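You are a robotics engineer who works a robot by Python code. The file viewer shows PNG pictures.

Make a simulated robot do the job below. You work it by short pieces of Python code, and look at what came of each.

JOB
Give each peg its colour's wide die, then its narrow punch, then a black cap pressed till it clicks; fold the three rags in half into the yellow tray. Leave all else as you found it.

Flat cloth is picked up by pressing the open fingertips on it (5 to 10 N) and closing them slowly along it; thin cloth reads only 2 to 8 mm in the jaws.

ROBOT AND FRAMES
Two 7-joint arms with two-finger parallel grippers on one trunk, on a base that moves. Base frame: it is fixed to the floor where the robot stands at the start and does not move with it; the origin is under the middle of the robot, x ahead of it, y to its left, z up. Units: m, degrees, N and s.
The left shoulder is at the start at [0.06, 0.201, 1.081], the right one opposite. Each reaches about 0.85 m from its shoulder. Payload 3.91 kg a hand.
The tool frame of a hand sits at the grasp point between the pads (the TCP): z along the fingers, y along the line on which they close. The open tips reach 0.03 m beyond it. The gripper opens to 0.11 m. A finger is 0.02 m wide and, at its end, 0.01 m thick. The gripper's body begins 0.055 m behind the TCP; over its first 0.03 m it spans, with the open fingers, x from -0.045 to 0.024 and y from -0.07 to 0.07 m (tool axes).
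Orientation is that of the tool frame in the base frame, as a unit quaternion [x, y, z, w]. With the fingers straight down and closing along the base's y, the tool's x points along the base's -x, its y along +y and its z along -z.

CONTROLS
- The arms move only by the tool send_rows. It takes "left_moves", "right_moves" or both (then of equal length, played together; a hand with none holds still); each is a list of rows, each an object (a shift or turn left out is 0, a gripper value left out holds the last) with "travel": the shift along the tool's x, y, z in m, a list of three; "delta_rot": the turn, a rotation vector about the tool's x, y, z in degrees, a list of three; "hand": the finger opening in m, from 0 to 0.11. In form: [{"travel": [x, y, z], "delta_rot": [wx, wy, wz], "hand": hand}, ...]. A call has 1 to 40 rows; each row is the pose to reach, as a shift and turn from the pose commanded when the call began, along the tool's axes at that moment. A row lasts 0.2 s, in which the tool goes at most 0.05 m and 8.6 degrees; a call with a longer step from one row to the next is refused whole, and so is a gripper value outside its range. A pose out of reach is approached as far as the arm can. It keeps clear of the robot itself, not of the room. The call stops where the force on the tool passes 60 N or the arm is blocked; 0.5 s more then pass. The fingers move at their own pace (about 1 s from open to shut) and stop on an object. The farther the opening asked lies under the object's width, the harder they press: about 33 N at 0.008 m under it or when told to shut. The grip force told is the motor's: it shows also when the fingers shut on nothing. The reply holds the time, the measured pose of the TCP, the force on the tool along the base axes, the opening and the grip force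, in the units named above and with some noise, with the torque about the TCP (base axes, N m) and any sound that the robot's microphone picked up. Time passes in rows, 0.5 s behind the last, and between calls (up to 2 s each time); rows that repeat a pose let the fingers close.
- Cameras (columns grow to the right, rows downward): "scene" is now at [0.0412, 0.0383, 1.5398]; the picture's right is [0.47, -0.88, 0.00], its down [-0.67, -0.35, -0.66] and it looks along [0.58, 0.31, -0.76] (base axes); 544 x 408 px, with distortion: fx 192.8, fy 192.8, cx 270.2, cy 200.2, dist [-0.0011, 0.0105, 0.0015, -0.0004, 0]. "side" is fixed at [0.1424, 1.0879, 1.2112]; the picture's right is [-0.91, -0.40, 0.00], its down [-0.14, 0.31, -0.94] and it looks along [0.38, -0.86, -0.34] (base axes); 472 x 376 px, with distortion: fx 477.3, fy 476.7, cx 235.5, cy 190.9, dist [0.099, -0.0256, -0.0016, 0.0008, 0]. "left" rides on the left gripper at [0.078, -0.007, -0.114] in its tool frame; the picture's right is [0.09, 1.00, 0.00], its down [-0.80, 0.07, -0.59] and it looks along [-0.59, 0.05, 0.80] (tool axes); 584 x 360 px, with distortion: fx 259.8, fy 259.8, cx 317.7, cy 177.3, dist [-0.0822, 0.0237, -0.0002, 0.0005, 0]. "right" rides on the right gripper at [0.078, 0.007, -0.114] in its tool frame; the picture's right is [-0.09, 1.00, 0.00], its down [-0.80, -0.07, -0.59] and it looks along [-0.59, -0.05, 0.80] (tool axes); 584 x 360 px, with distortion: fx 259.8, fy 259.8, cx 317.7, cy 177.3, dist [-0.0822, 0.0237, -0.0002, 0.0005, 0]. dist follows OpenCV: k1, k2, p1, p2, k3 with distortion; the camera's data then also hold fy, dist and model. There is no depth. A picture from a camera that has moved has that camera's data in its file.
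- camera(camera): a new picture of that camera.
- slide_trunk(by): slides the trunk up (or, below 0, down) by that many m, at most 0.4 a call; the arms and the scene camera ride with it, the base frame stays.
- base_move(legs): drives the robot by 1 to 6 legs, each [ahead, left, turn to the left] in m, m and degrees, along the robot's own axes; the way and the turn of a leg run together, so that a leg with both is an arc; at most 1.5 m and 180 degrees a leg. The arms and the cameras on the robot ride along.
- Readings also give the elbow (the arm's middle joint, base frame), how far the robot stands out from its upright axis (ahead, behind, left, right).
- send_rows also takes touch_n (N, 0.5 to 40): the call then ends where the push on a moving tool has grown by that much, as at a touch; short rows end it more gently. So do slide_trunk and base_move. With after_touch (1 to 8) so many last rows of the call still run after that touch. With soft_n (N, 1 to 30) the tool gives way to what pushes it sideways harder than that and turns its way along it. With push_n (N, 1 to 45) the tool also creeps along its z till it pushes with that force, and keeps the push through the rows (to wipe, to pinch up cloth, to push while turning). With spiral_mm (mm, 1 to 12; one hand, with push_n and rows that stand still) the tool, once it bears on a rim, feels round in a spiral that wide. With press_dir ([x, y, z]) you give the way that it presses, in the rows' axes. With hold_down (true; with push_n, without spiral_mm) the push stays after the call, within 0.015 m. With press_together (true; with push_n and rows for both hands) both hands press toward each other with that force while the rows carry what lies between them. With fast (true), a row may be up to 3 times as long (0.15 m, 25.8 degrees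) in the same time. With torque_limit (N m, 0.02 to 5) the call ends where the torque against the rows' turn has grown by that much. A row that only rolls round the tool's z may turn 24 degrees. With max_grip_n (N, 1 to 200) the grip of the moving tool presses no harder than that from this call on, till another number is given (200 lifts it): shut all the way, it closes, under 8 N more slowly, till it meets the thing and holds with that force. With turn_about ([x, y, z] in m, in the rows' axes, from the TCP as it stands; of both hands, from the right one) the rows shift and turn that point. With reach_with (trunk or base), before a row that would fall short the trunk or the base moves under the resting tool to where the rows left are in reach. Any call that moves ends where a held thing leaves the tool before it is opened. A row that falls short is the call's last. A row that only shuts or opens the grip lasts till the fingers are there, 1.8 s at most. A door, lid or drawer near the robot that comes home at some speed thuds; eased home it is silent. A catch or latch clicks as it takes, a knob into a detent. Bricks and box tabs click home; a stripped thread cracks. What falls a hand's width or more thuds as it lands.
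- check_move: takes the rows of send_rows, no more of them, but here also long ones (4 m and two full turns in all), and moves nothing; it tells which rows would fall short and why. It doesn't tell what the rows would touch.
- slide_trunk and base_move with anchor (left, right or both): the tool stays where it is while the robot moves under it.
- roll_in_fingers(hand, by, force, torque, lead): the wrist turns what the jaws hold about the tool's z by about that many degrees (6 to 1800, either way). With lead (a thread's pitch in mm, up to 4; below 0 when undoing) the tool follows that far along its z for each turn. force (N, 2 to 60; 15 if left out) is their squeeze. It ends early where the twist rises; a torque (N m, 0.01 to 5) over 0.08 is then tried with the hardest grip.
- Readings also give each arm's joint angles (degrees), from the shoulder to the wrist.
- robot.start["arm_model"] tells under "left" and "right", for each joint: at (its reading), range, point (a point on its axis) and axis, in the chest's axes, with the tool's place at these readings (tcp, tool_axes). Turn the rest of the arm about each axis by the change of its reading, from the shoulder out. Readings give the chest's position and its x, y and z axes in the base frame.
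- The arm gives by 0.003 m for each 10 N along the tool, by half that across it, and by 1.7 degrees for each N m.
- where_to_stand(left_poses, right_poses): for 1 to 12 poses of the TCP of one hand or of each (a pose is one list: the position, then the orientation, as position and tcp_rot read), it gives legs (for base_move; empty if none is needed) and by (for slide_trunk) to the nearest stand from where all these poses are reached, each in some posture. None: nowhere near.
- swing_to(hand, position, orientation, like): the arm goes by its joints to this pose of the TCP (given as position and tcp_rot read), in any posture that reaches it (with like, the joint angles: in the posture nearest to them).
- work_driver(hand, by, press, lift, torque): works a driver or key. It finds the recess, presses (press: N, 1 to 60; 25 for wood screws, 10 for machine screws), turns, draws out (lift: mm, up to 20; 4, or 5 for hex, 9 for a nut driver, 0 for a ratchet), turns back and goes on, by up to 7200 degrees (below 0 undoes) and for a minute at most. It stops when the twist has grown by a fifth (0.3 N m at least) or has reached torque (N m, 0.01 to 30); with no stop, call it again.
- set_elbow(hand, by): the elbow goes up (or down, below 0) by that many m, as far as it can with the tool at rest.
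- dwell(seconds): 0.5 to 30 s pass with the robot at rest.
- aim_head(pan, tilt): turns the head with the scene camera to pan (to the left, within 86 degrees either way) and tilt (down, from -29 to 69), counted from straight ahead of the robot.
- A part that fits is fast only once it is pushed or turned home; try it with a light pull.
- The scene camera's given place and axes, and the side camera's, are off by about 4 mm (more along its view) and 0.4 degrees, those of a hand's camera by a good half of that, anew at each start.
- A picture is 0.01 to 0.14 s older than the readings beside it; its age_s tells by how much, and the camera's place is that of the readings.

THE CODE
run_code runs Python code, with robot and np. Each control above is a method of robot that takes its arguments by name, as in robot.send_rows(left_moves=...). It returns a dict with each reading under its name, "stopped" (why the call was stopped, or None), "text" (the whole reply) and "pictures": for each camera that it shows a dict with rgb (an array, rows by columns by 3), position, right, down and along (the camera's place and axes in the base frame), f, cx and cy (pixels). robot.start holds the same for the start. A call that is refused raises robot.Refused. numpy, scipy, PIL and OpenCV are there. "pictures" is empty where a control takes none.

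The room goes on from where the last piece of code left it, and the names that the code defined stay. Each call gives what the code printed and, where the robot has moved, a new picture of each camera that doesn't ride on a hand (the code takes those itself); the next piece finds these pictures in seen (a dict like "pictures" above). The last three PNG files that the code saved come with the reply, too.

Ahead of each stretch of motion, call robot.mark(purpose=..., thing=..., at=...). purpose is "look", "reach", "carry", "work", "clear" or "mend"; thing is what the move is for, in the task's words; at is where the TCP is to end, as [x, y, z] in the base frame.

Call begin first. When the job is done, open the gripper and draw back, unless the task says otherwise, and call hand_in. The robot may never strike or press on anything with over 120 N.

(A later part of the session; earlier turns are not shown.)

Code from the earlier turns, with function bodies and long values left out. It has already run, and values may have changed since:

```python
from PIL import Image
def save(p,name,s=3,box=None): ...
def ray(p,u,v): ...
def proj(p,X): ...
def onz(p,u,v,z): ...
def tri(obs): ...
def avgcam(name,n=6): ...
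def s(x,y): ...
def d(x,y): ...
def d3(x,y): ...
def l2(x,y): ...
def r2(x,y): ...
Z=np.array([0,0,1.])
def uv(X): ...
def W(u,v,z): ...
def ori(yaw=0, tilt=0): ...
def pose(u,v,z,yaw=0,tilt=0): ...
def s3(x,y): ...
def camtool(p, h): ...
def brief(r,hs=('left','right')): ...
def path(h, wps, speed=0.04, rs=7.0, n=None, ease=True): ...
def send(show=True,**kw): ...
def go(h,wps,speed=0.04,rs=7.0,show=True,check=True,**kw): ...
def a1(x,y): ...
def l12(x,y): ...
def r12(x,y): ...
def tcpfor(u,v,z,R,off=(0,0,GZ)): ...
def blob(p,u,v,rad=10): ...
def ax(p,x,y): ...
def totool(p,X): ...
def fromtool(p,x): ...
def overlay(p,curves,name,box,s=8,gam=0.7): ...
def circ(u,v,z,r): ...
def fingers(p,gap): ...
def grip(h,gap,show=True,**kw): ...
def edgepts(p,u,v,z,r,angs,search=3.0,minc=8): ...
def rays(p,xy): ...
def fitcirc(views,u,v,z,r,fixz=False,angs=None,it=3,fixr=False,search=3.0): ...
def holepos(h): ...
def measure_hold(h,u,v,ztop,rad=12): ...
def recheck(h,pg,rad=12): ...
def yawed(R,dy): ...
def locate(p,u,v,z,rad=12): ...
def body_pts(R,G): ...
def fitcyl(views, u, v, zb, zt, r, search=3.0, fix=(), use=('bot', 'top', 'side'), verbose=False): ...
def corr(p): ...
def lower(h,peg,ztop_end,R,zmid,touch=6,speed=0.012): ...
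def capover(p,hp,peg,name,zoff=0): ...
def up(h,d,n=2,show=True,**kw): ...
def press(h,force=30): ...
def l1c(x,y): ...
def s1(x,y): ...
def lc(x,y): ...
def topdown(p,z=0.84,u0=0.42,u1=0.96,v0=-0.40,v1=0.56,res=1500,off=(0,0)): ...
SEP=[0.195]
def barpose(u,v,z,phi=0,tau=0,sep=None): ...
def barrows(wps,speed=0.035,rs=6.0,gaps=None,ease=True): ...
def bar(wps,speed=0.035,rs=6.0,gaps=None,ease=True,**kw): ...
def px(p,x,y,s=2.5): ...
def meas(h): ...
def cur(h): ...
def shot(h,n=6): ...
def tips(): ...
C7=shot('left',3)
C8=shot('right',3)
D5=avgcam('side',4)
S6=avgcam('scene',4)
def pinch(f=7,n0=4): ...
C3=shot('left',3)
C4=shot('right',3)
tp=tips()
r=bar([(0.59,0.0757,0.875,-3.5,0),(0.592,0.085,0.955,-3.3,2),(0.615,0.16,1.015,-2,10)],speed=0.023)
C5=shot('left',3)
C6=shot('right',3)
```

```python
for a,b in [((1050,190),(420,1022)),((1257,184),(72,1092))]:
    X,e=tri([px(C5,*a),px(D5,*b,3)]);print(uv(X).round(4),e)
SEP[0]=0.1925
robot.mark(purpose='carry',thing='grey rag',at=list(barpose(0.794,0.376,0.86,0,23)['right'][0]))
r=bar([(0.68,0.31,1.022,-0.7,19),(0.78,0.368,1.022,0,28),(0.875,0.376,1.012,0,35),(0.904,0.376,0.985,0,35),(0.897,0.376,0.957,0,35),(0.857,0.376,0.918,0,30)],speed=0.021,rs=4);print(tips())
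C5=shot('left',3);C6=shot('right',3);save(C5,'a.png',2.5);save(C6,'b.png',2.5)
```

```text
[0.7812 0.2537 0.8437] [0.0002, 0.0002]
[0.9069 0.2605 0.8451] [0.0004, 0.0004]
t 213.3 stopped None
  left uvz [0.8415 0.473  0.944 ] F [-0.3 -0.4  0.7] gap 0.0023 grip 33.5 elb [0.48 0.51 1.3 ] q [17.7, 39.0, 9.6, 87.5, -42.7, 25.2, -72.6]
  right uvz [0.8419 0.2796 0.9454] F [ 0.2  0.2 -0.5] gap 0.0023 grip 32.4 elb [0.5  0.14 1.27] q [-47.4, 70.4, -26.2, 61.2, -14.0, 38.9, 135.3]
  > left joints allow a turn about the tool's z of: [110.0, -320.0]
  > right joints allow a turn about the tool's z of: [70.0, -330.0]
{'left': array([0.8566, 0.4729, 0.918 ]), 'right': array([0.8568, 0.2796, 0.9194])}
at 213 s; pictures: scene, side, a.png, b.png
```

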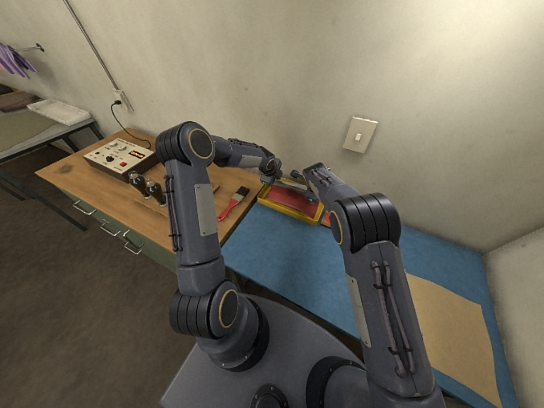

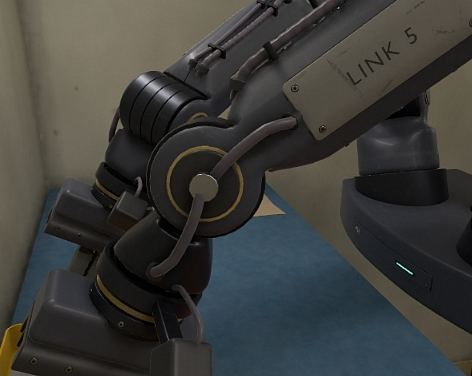

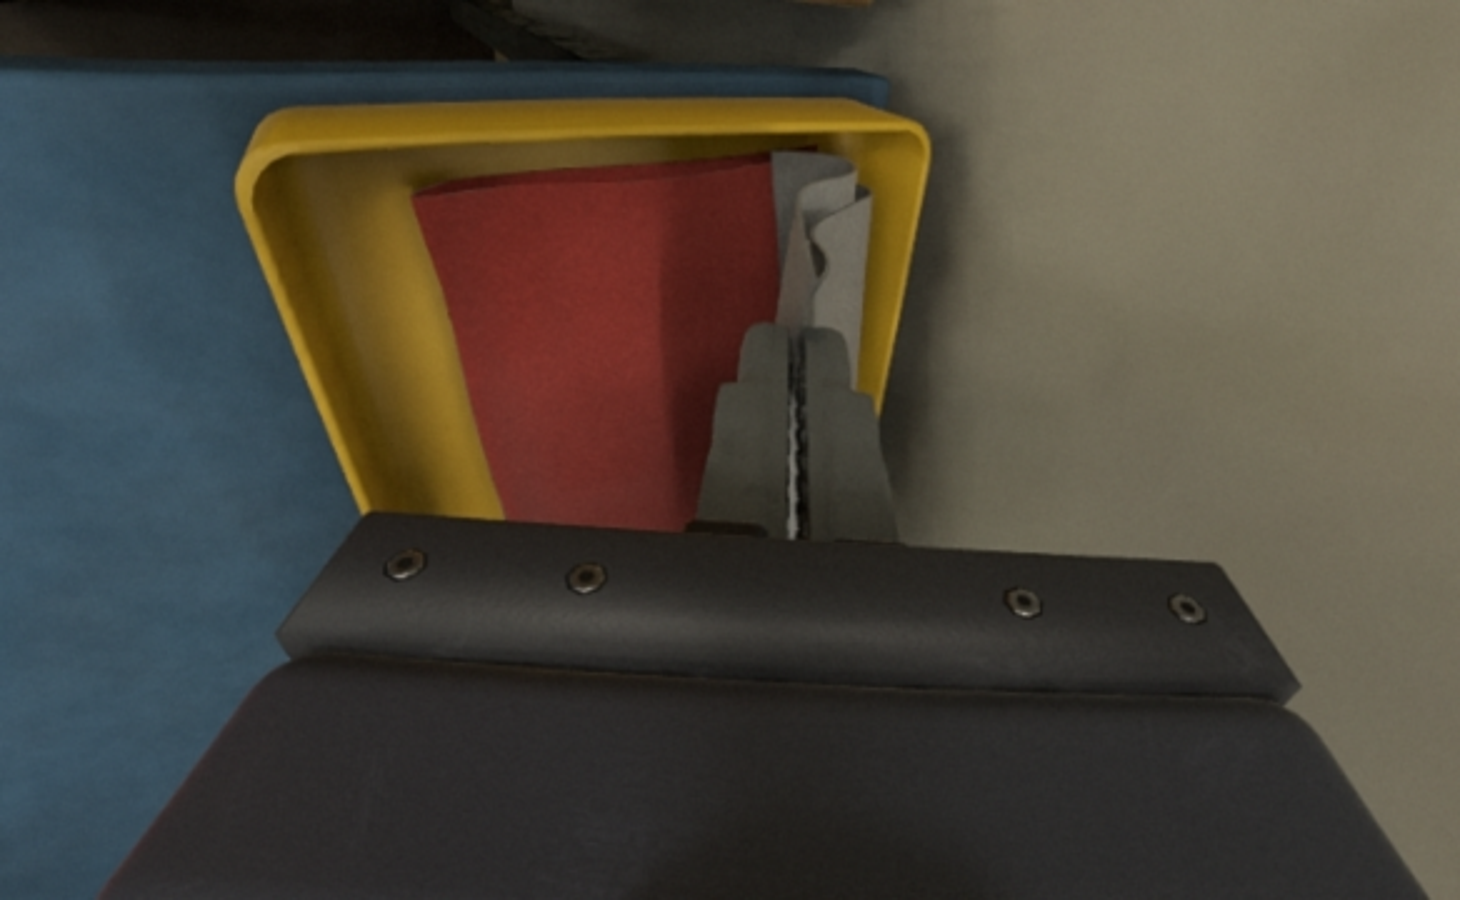

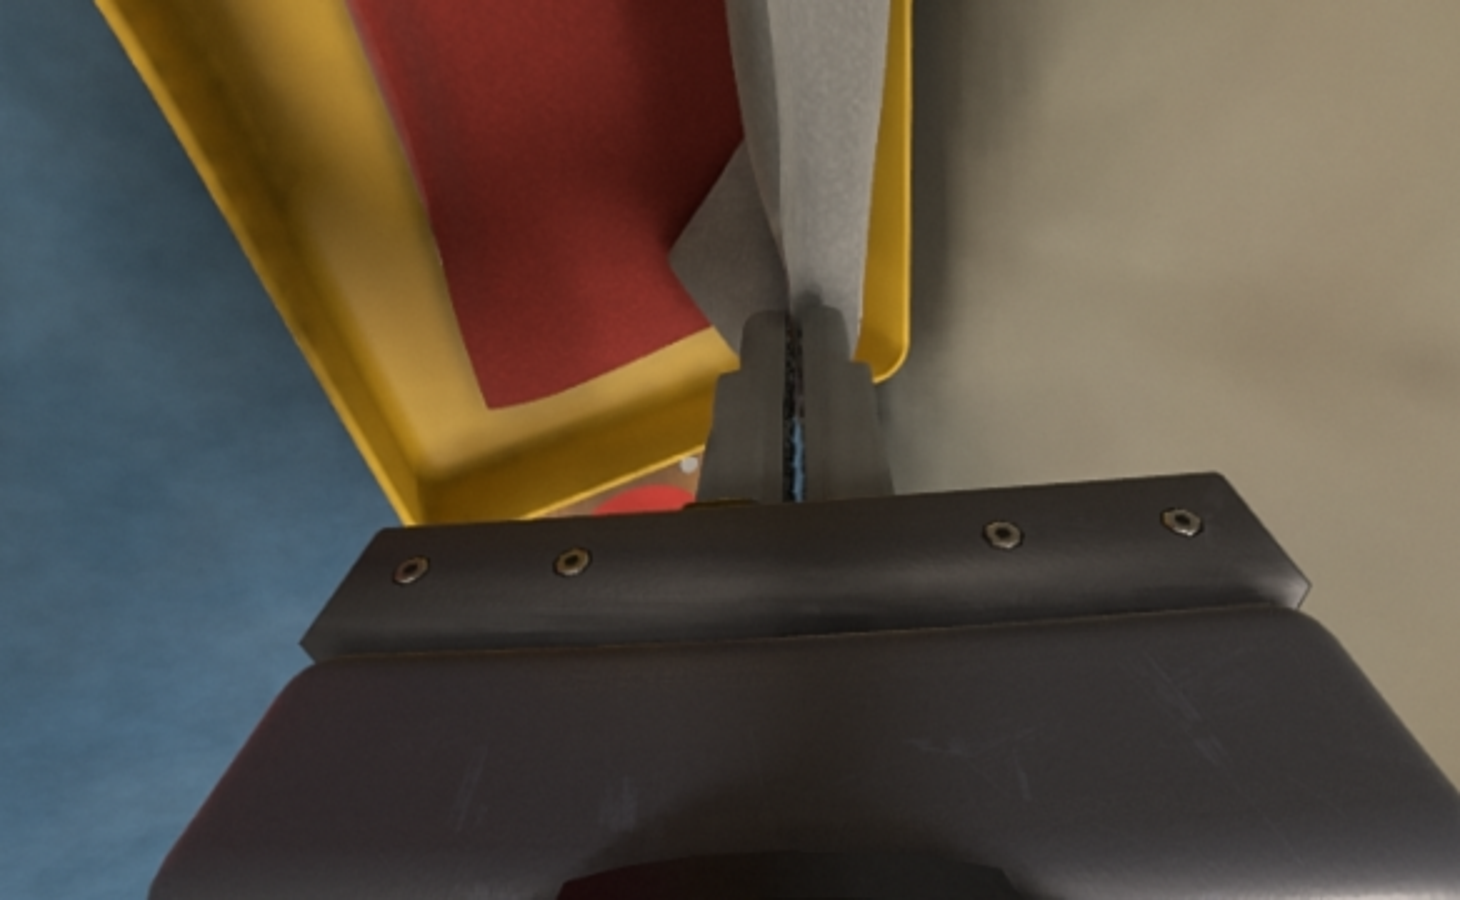

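```python
C5=shot('left',6);C6=shot('right',6)
overlay(C5,[],'a.png',(270,35,390,165),9,0.7)
overlay(C6,[],'b.png',(240,0,390,170),7,0.7)
print(uv(onz(*px(C5,772,153),0.847)).round(3),uv(onz(*px(C5,778,300),0.847)).round(3),uv(onz(*px(C6,668,255),0.847)).round(3),uv(onz(*px(C6,742,140),0.847)).round(3))
```

```text
[0.886 0.506 0.847] [0.893 0.454 0.847] [0.851 0.286 0.847] [0.882 0.316 0.847]
at 213 s; pictures: a.png, b.png
```

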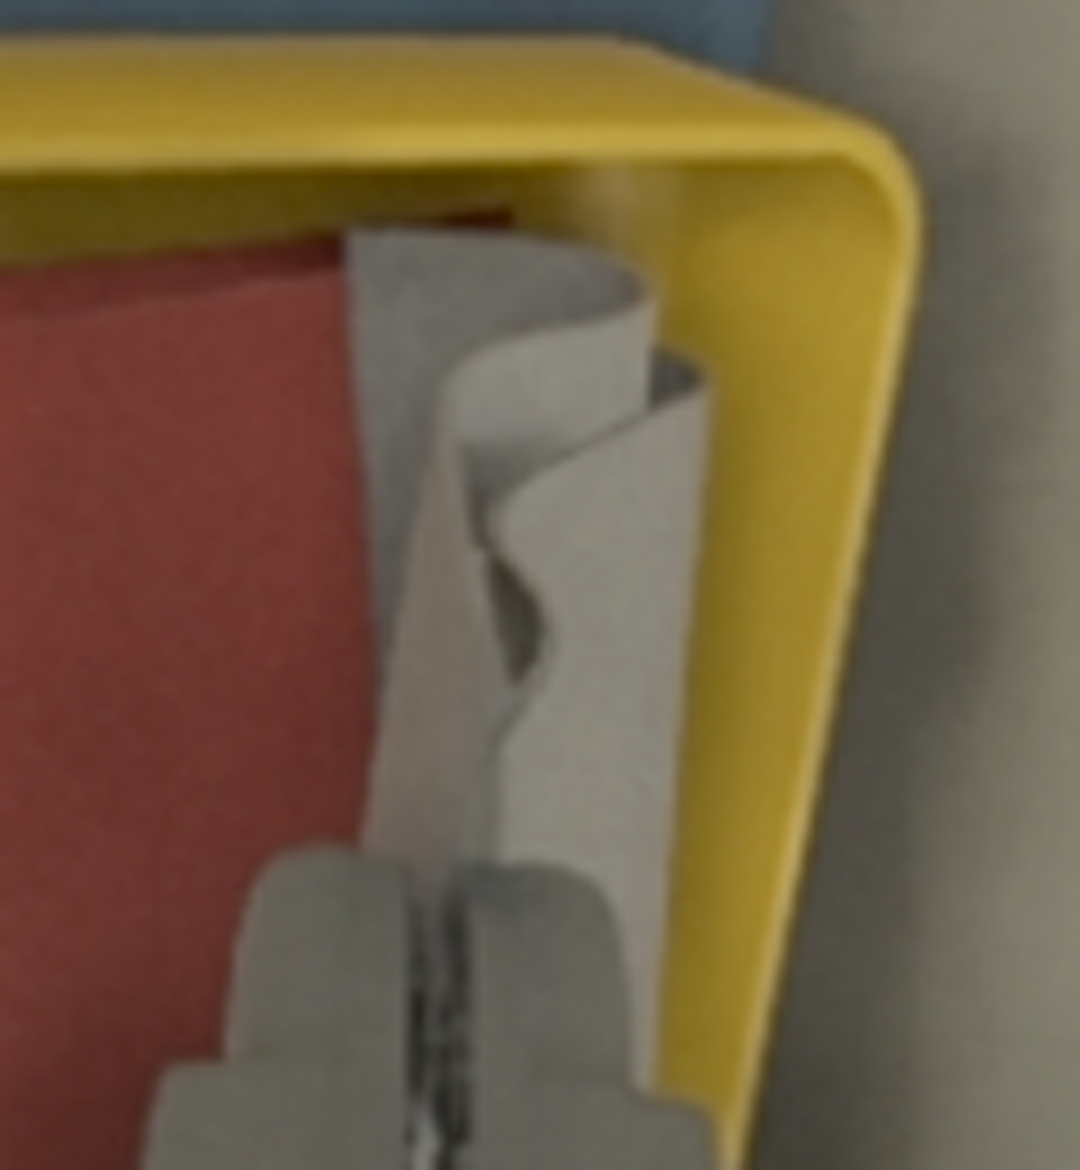

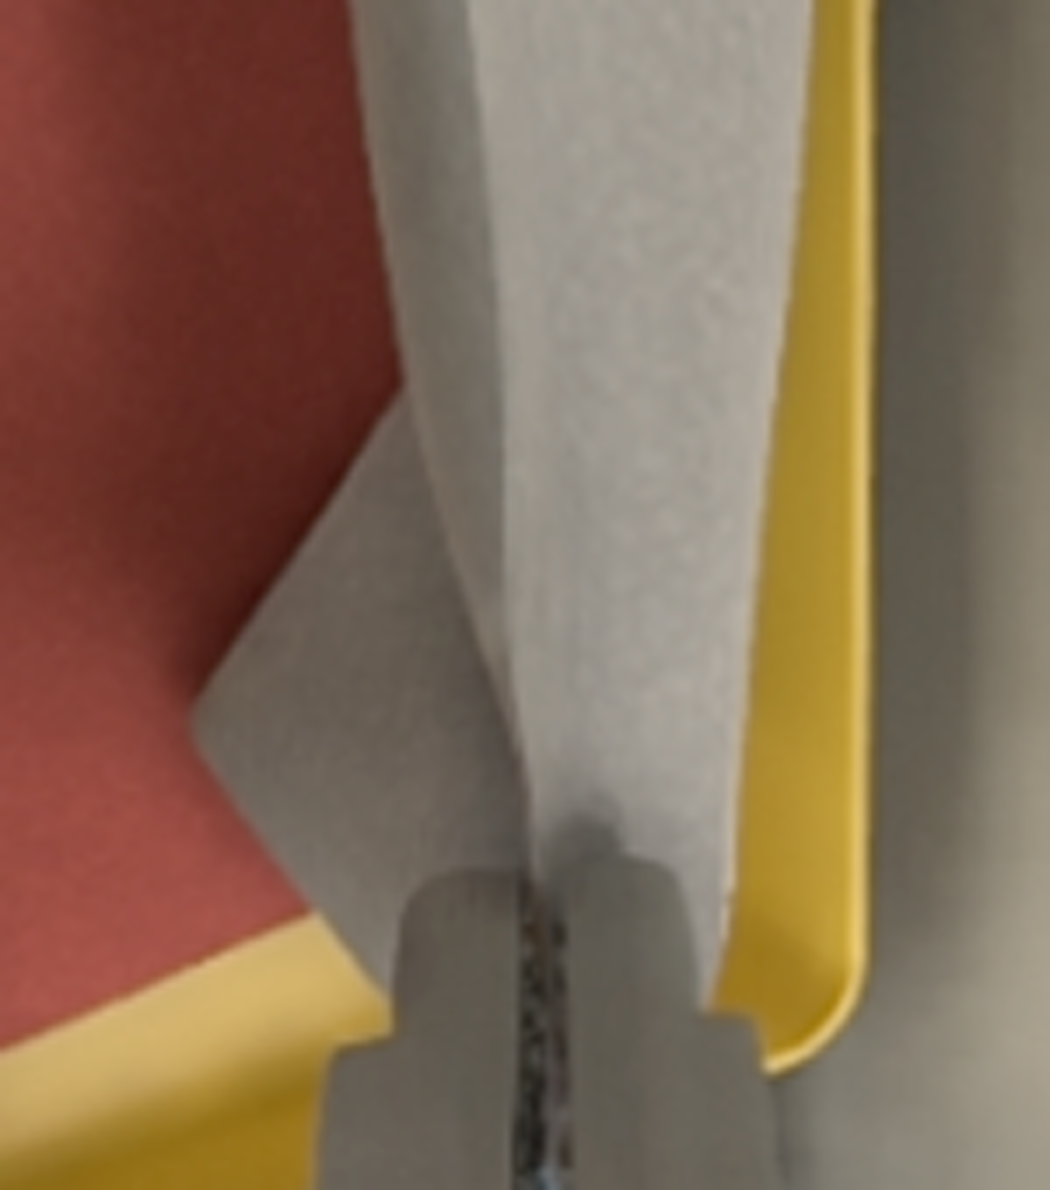

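```python
robot.mark(purpose='mend',thing='grey rag',at=list(barpose(0.908,0.376,0.98,0,35)['right'][0]))
r=bar([(0.885,0.376,0.962,0,33),(0.908,0.376,0.982,0,35)],speed=0.014,rs=4);print(tips())
C5=shot('left',4);C6=shot('right',4);save(C5,'a.png',2.5);save(C6,'b.png',2.5)
S7=avgcam('scene',4);save(S7,'c.png',8,(230,140,370,250))
```

```text
t 215.2 stopped None
  left uvz [0.8908 0.4729 1.0068] F [-0.6 -0.1  0.6] gap 0.0023 grip 32.8 elb [0.49 0.51 1.3 ] q [16.9, 39.4, 14.0, 76.5, -39.9, 31.7, -76.9]
  right uvz [0.8908 0.2794 1.0061] F [-0.1  0.5 -0.6] gap 0.0023 grip 33.2 elb [0.51 0.13 1.26] q [-44.7, 70.8, -26.9, 48.8, -14.4, 44.8, 131.2]
  > left joints allow a turn about the tool's z of: [110.0, -310.0]
  > right joints allow a turn about the tool's z of: [50.0, -320.0]
{'left': array([0.908 , 0.4729, 0.9822]), 'right': array([0.908 , 0.2795, 0.9816])}
at 217 s; pictures: scene, side, a.png, b.png, c.png
```

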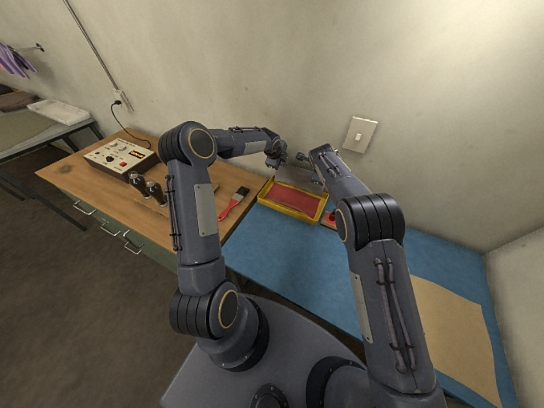

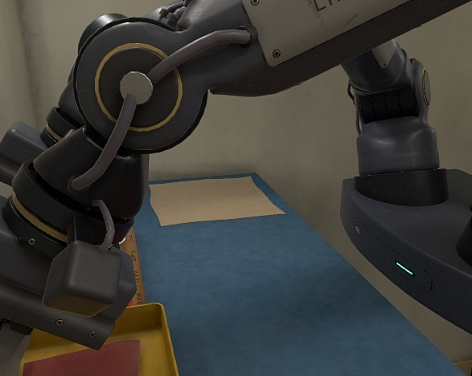

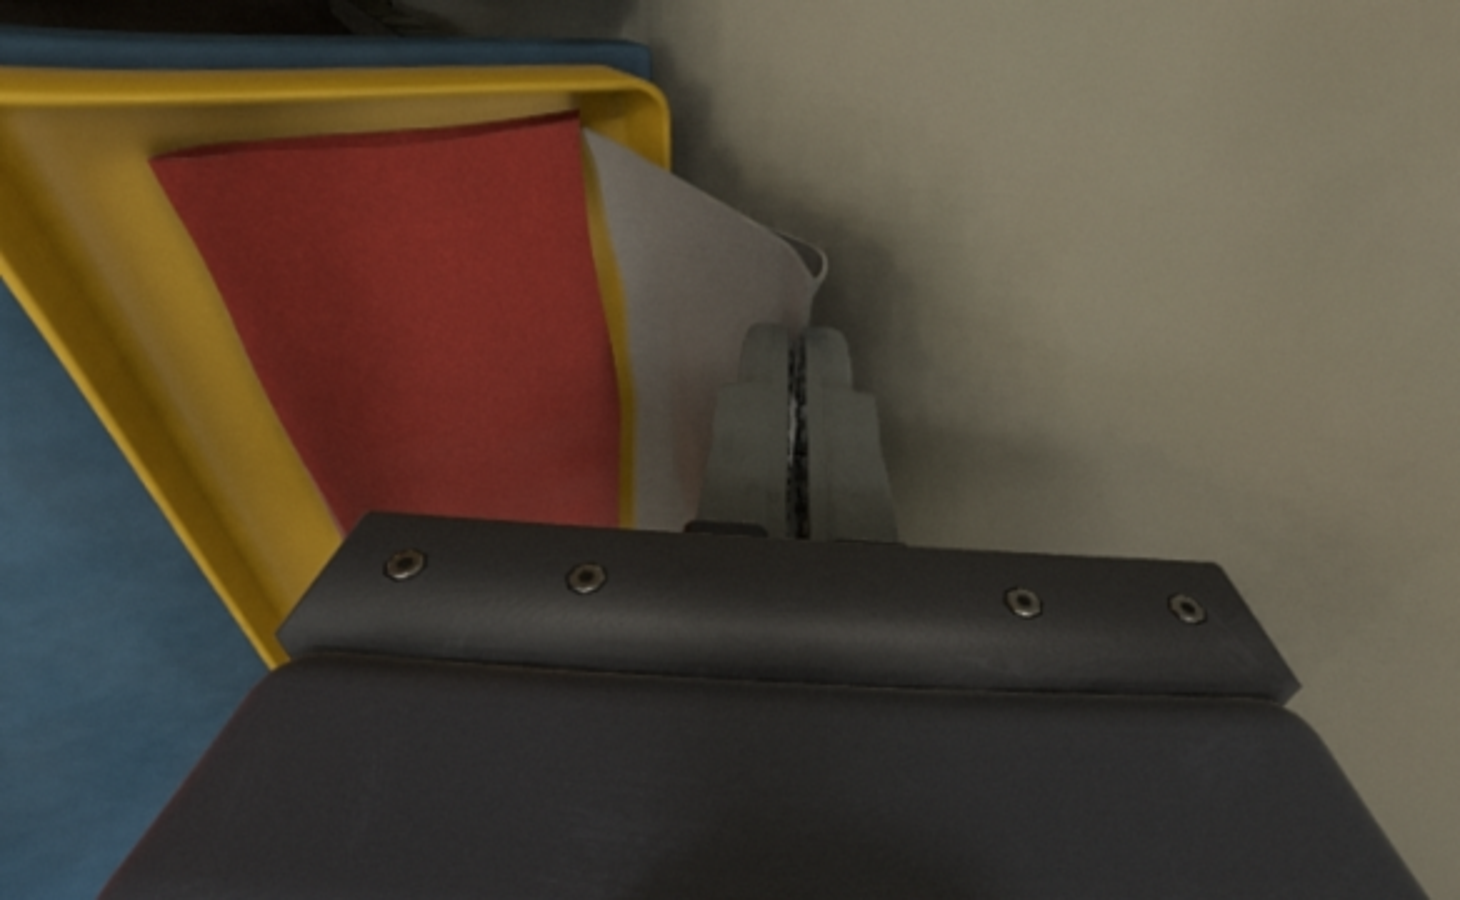

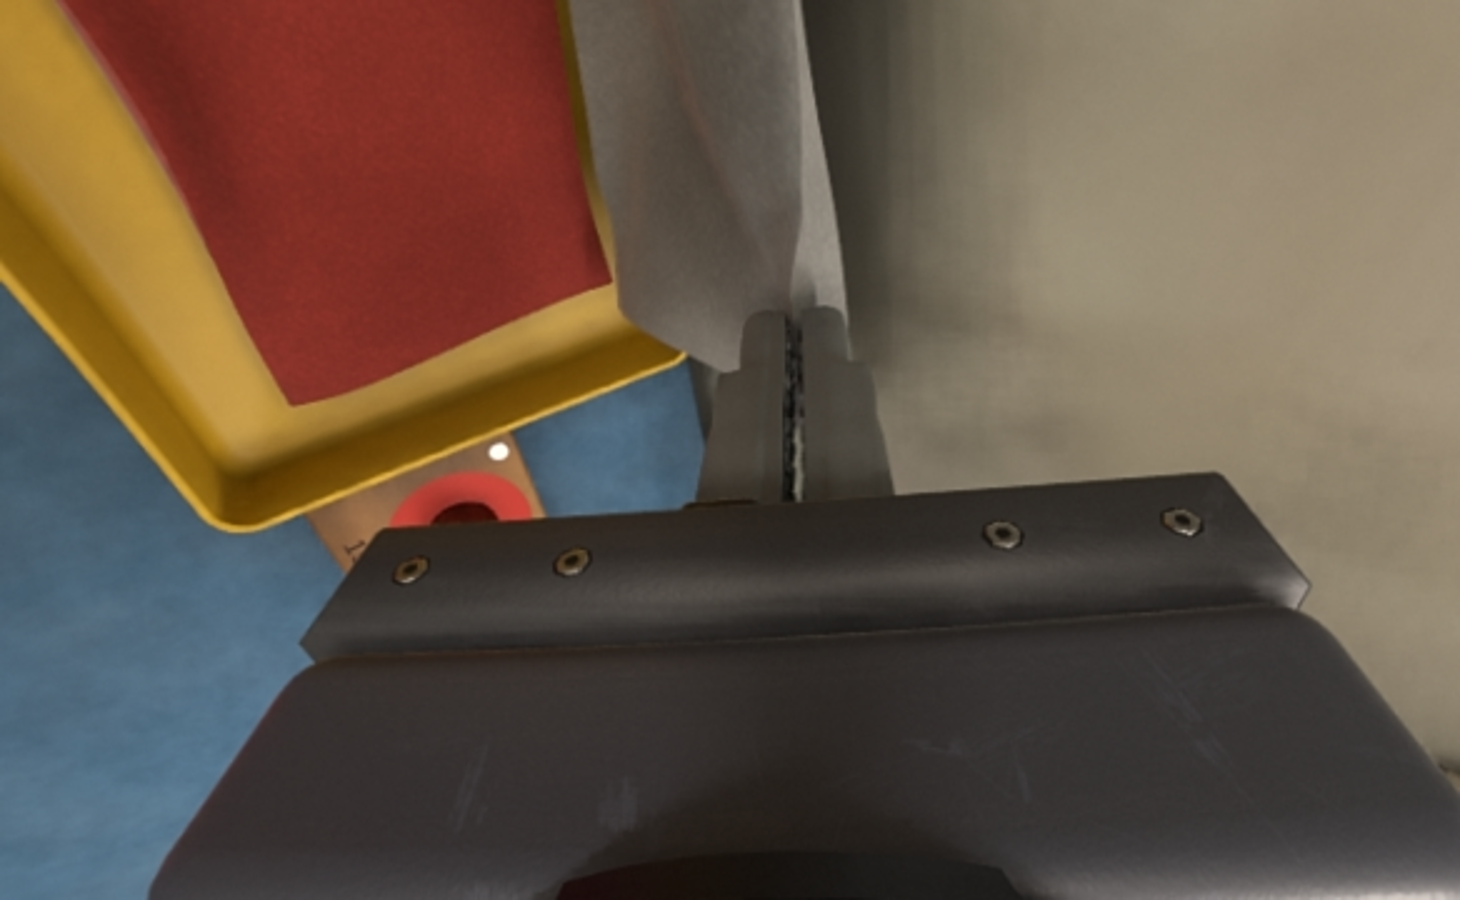

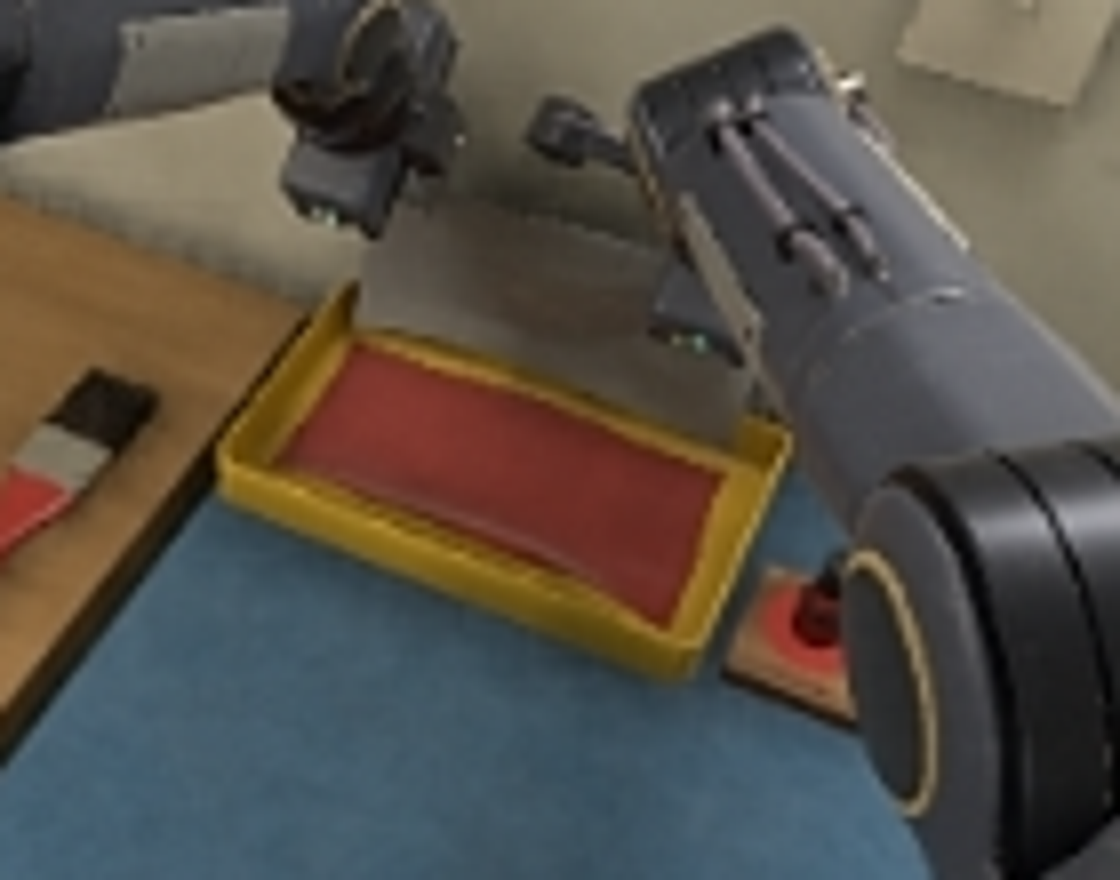

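```python
def s7(x,y): return (S7,230+x/8-.5,140+y/8-.5)
# scene camera pixel bias from the red rag's known corners
bias=[]
for Xk,q in [(W(0.7812,0.2537,0.8437),(668,626)),(W(0.9069,0.2605,0.8451),(722,476))]:
    bias.append(np.array(s7(*q)[1:])-proj(S7,Xk)[0])
print(bias);bb=np.mean(bias,0)
def s7c(x,y): o=s7(x,y); return (S7,o[1]-bb[0],o[2]-bb[1])
for a,b in [(px(C5,585,128),s7c(355,328)),(px(C6,621,310),s7c(730,447))]:
    X,e=tri([a,b]);print(uv(X).round(4),e)
overlay(C6,[],'a.png',(220,80,370,190),8,0.6)
```

```text
[array([-1.05760804, -2.82128699]), array([-1.75398041, -1.4832727 ])]
[0.902  0.5036 0.8579] [0.0002, 0.0002]
[0.8983 0.2602 0.8756] [0.0009, 0.0009]
at 217 s; pictures: a.png
```

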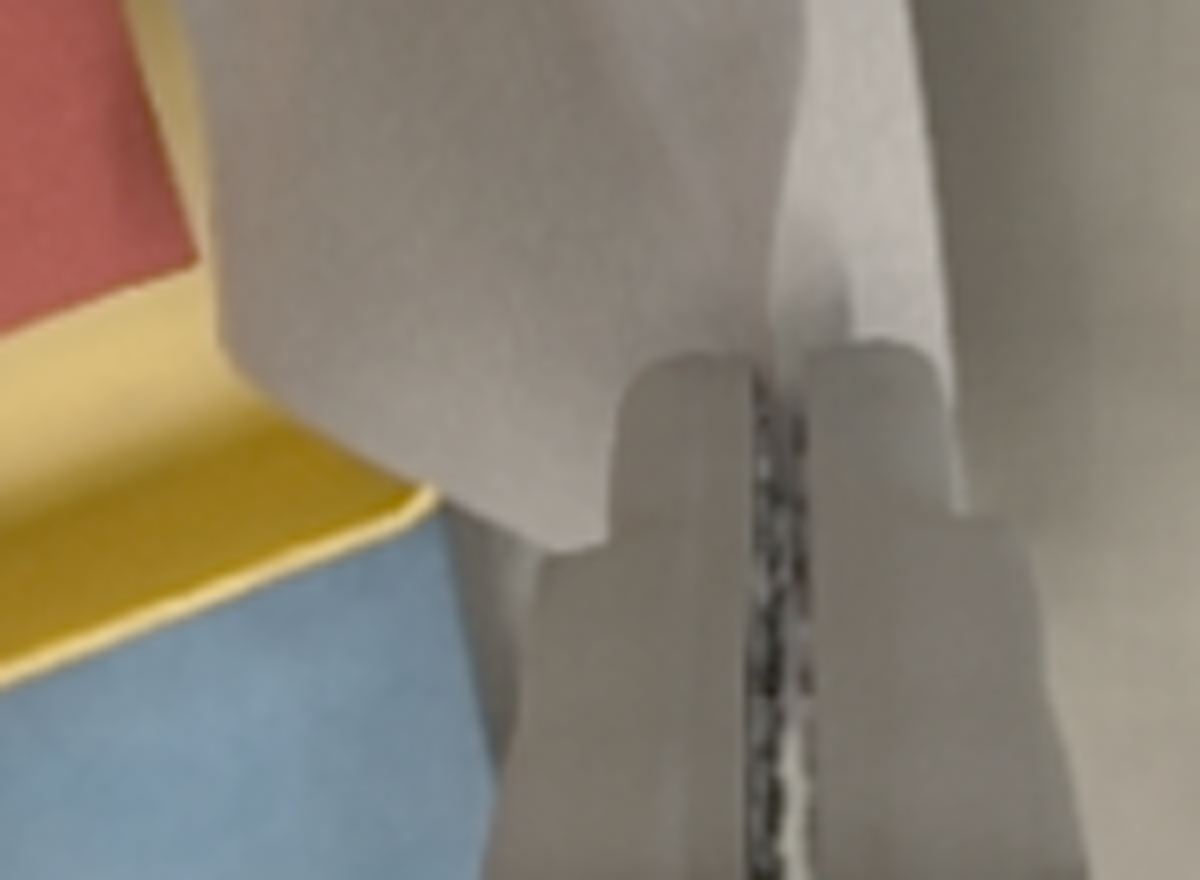

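```python
robot.mark(purpose='carry',thing='grey rag',at=list(barpose(0.79,0.376,0.86,0,20)['right'][0]))
r=bar([(0.905,0.376,0.968,0,33),(0.891,0.376,0.957,0,29),(0.872,0.376,0.944,0,26),(0.85,0.376,0.925,0,24)],speed=0.014,rs=4);print(tips())
C5=shot('left',4);C6=shot('right',4)
overlay(C5,[],'a.png',(230,25,420,175),7,0.7)
overlay(C6,[],'b.png',(220,0,420,180),6,0.7)
```

```text
t 218.9 stopped None
  left uvz [0.8372 0.4713 0.9526] F [ 0.1 -0.1  0.9] gap 0.002 grip 33.1 elb [0.49 0.51 1.3 ] q [17.9, 39.4, 12.3, 83.4, -39.3, 35.4, -76.3]
  right uvz [0.8374 0.2803 0.9531] F [ 0.1  0.1 -0.2] gap 0.0023 grip 32.7 elb [0.51 0.13 1.26] q [-44.8, 70.3, -23.2, 56.0, -10.8, 47.7, 130.6]
  > left joints allow a turn about the tool's z of: [110.0, -310.0]
  > right joints allow a turn about the tool's z of: [60.0, -320.0]
{'left': array([0.8495, 0.4714, 0.9252]), 'right': array([0.8495, 0.2802, 0.9257])}
at 219 s; pictures: scene, side, a.png, b.png
```

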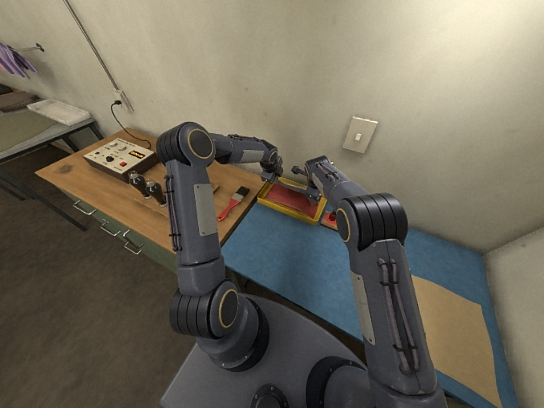

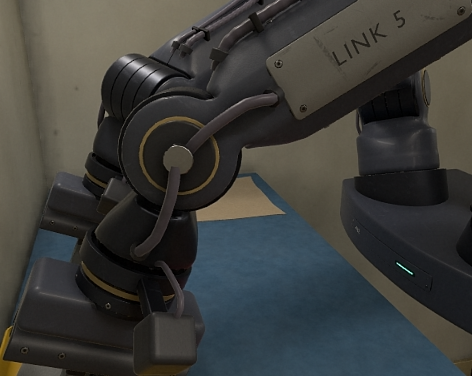

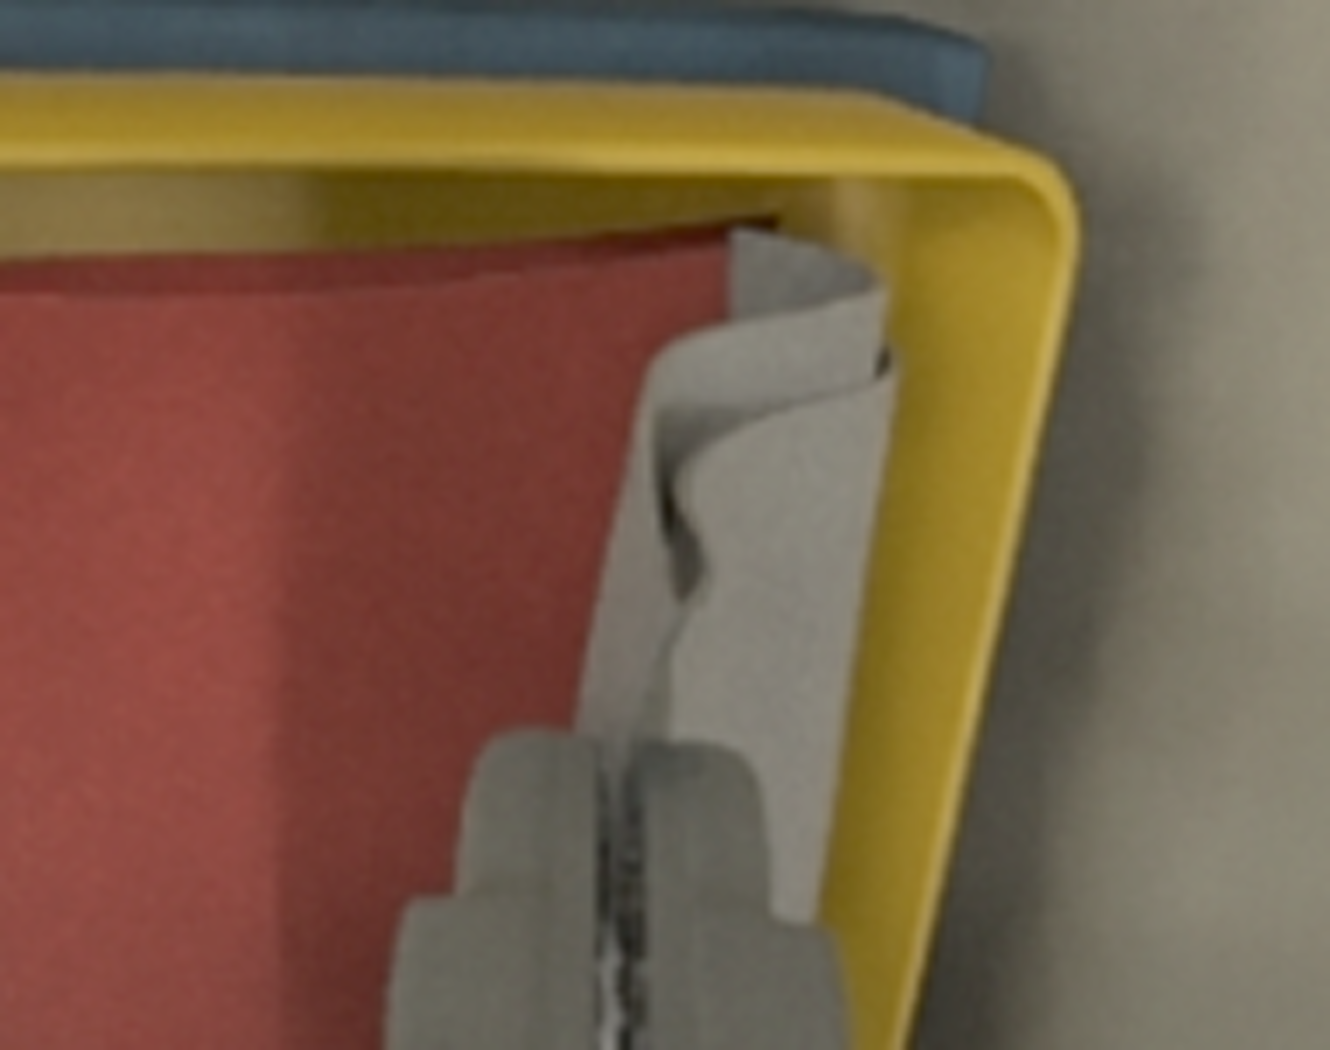

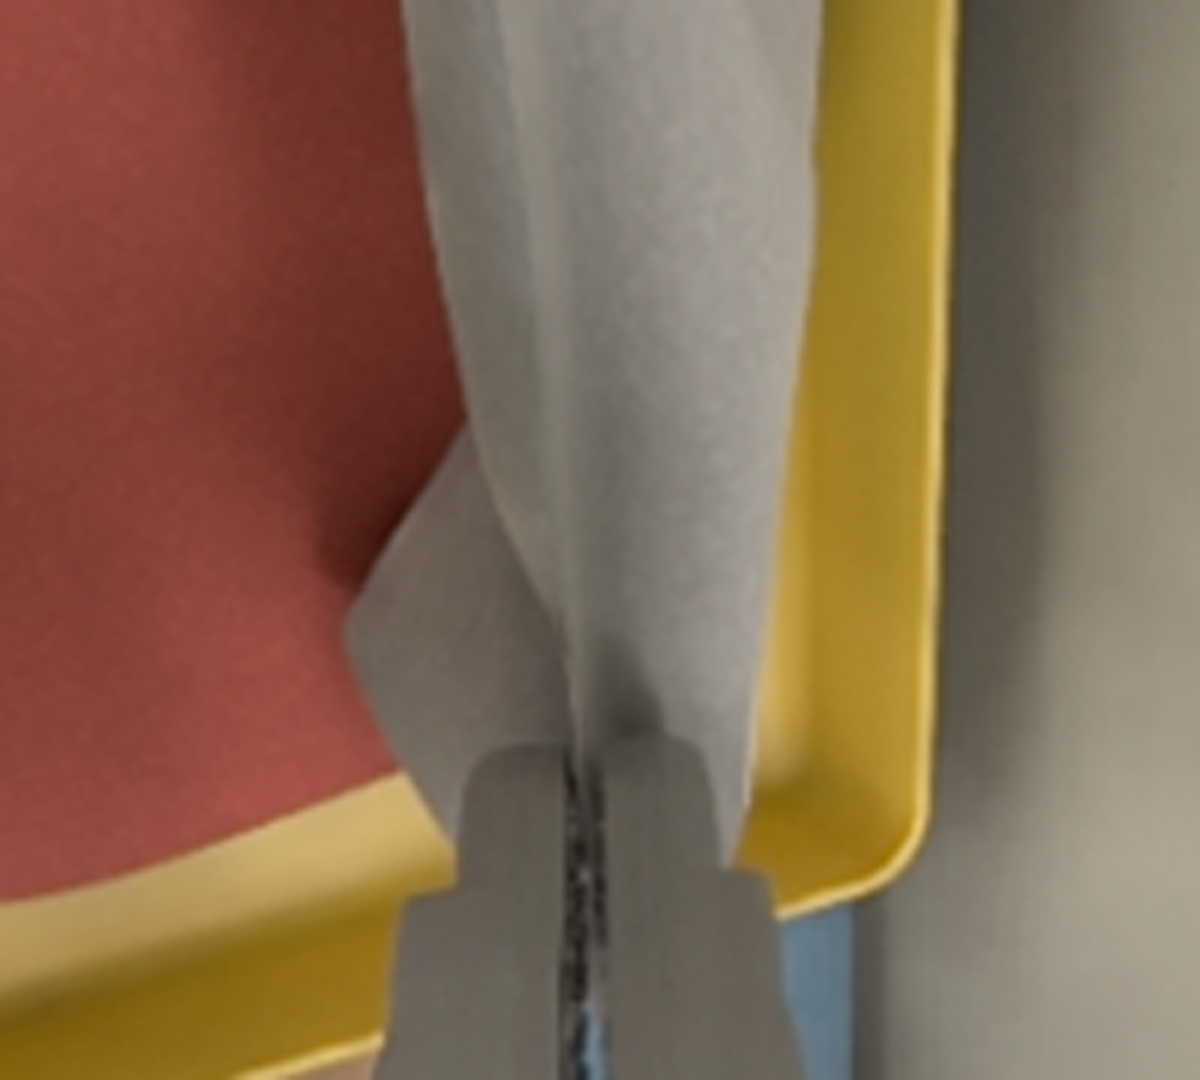

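```python
def onv(o,vv):
    oo,dd=ray(*o);oo=uv(oo);dd=uv(dd);return (oo+dd*(vv-oo[1])/dd[1]).round(3)
def zl(x,y): return (C5,230+x/7-.5,25+y/7-.5)
for q in [(730,230),(810,243),(885,290),(800,315),(700,335),(655,380),(660,500),(690,600)]: print('low',onv(zl(*q),0.503))
for q in [(893,370),(800,405),(700,445),(680,490),(708,570)]: print('top',onv(zl(*q),0.501))
print('red corner',onv(zl(778,218),0.508))
def zr(x,y): return (C6,220+x/6-.5,y/6-.5)
print([uv(onz(*zr(345,625),z)).round(3) for z in (0.847,0.86,0.875)])
S7=avgcam('scene',4);save(S7,'c.png',10,(240,160,350,240))
```

```text
low [0.905 0.503 0.831]
low [0.913 0.503 0.839]
low [0.91  0.503 0.862]
low [0.893 0.503 0.872]
low [0.877 0.503 0.879]
low [0.865 0.503 0.894]
low [0.851 0.503 0.925]
low [0.844 0.503 0.945]
top [0.897 0.501 0.887]
top [0.88  0.501 0.897]
top [0.864 0.501 0.907]
top [0.856 0.501 0.918]
top [0.851 0.501 0.935]
red corner [0.903 0.508 0.848]
[array([0.846, 0.281, 0.847]), array([0.843, 0.286, 0.86 ]), array([0.839, 0.291, 0.875])]
at 219 s; pictures: c.png
```

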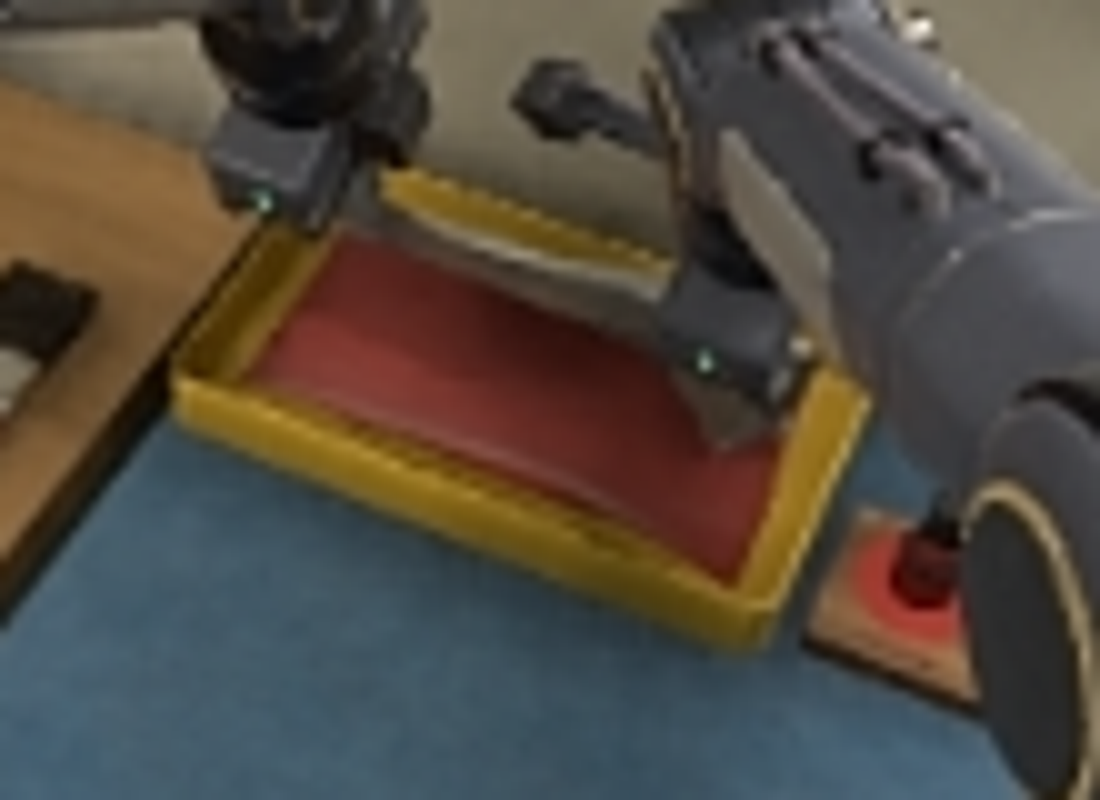

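```python
robot.mark(purpose='mend',thing='grey rag',at=list(barpose(0.73,0.376,1.0,0,15)['right'][0]))
r=bar([(0.85,0.376,0.97,0,23),(0.81,0.376,1.012,0,20),(0.745,0.376,1.015,0,16),(0.722,0.376,0.992,0,15)],speed=0.02,rs=4,show=False)
robot.mark(purpose='carry',thing='grey rag',at=list(barpose(0.888,0.376,0.862,0,20)['right'][0]))
r=bar([(0.742,0.376,0.974,0,15),(0.795,0.376,0.957,0,15),(0.845,0.376,0.928,0,17)],speed=0.016,rs=4);print(tips())
C5=shot('left',4);C6=shot('right',4);save(C5,'a.png',2.5);save(C6,'b.png',2.5)
S7=avgcam('scene',4);save(S7,'c.png',10,(240,160,350,240))
```

```text
t 224.8 stopped None
  left uvz [0.836  0.4731 0.9571] F [ 0.2 -0.5  0.3] gap 0.002 grip 33.2 elb [0.5  0.51 1.3 ] q [17.2, 41.5, 13.2, 77.0, -35.8, 46.4, -79.7]
  right uvz [0.8362 0.2793 0.957 ] F [-0.1  0.8 -0.2] gap 0.0023 grip 32.8 elb [0.52 0.12 1.25] q [-41.5, 71.9, -20.1, 48.6, -8.3, 57.8, 126.5]
  > left joints allow a turn about the tool's z of: [100.0, -310.0]
  > right joints allow a turn about the tool's z of: [50.0, -320.0]
{'left': array([0.8448, 0.4731, 0.9284]), 'right': array([0.845 , 0.2792, 0.9283])}
at 225 s; pictures: scene, side, a.png, b.png, c.png
```

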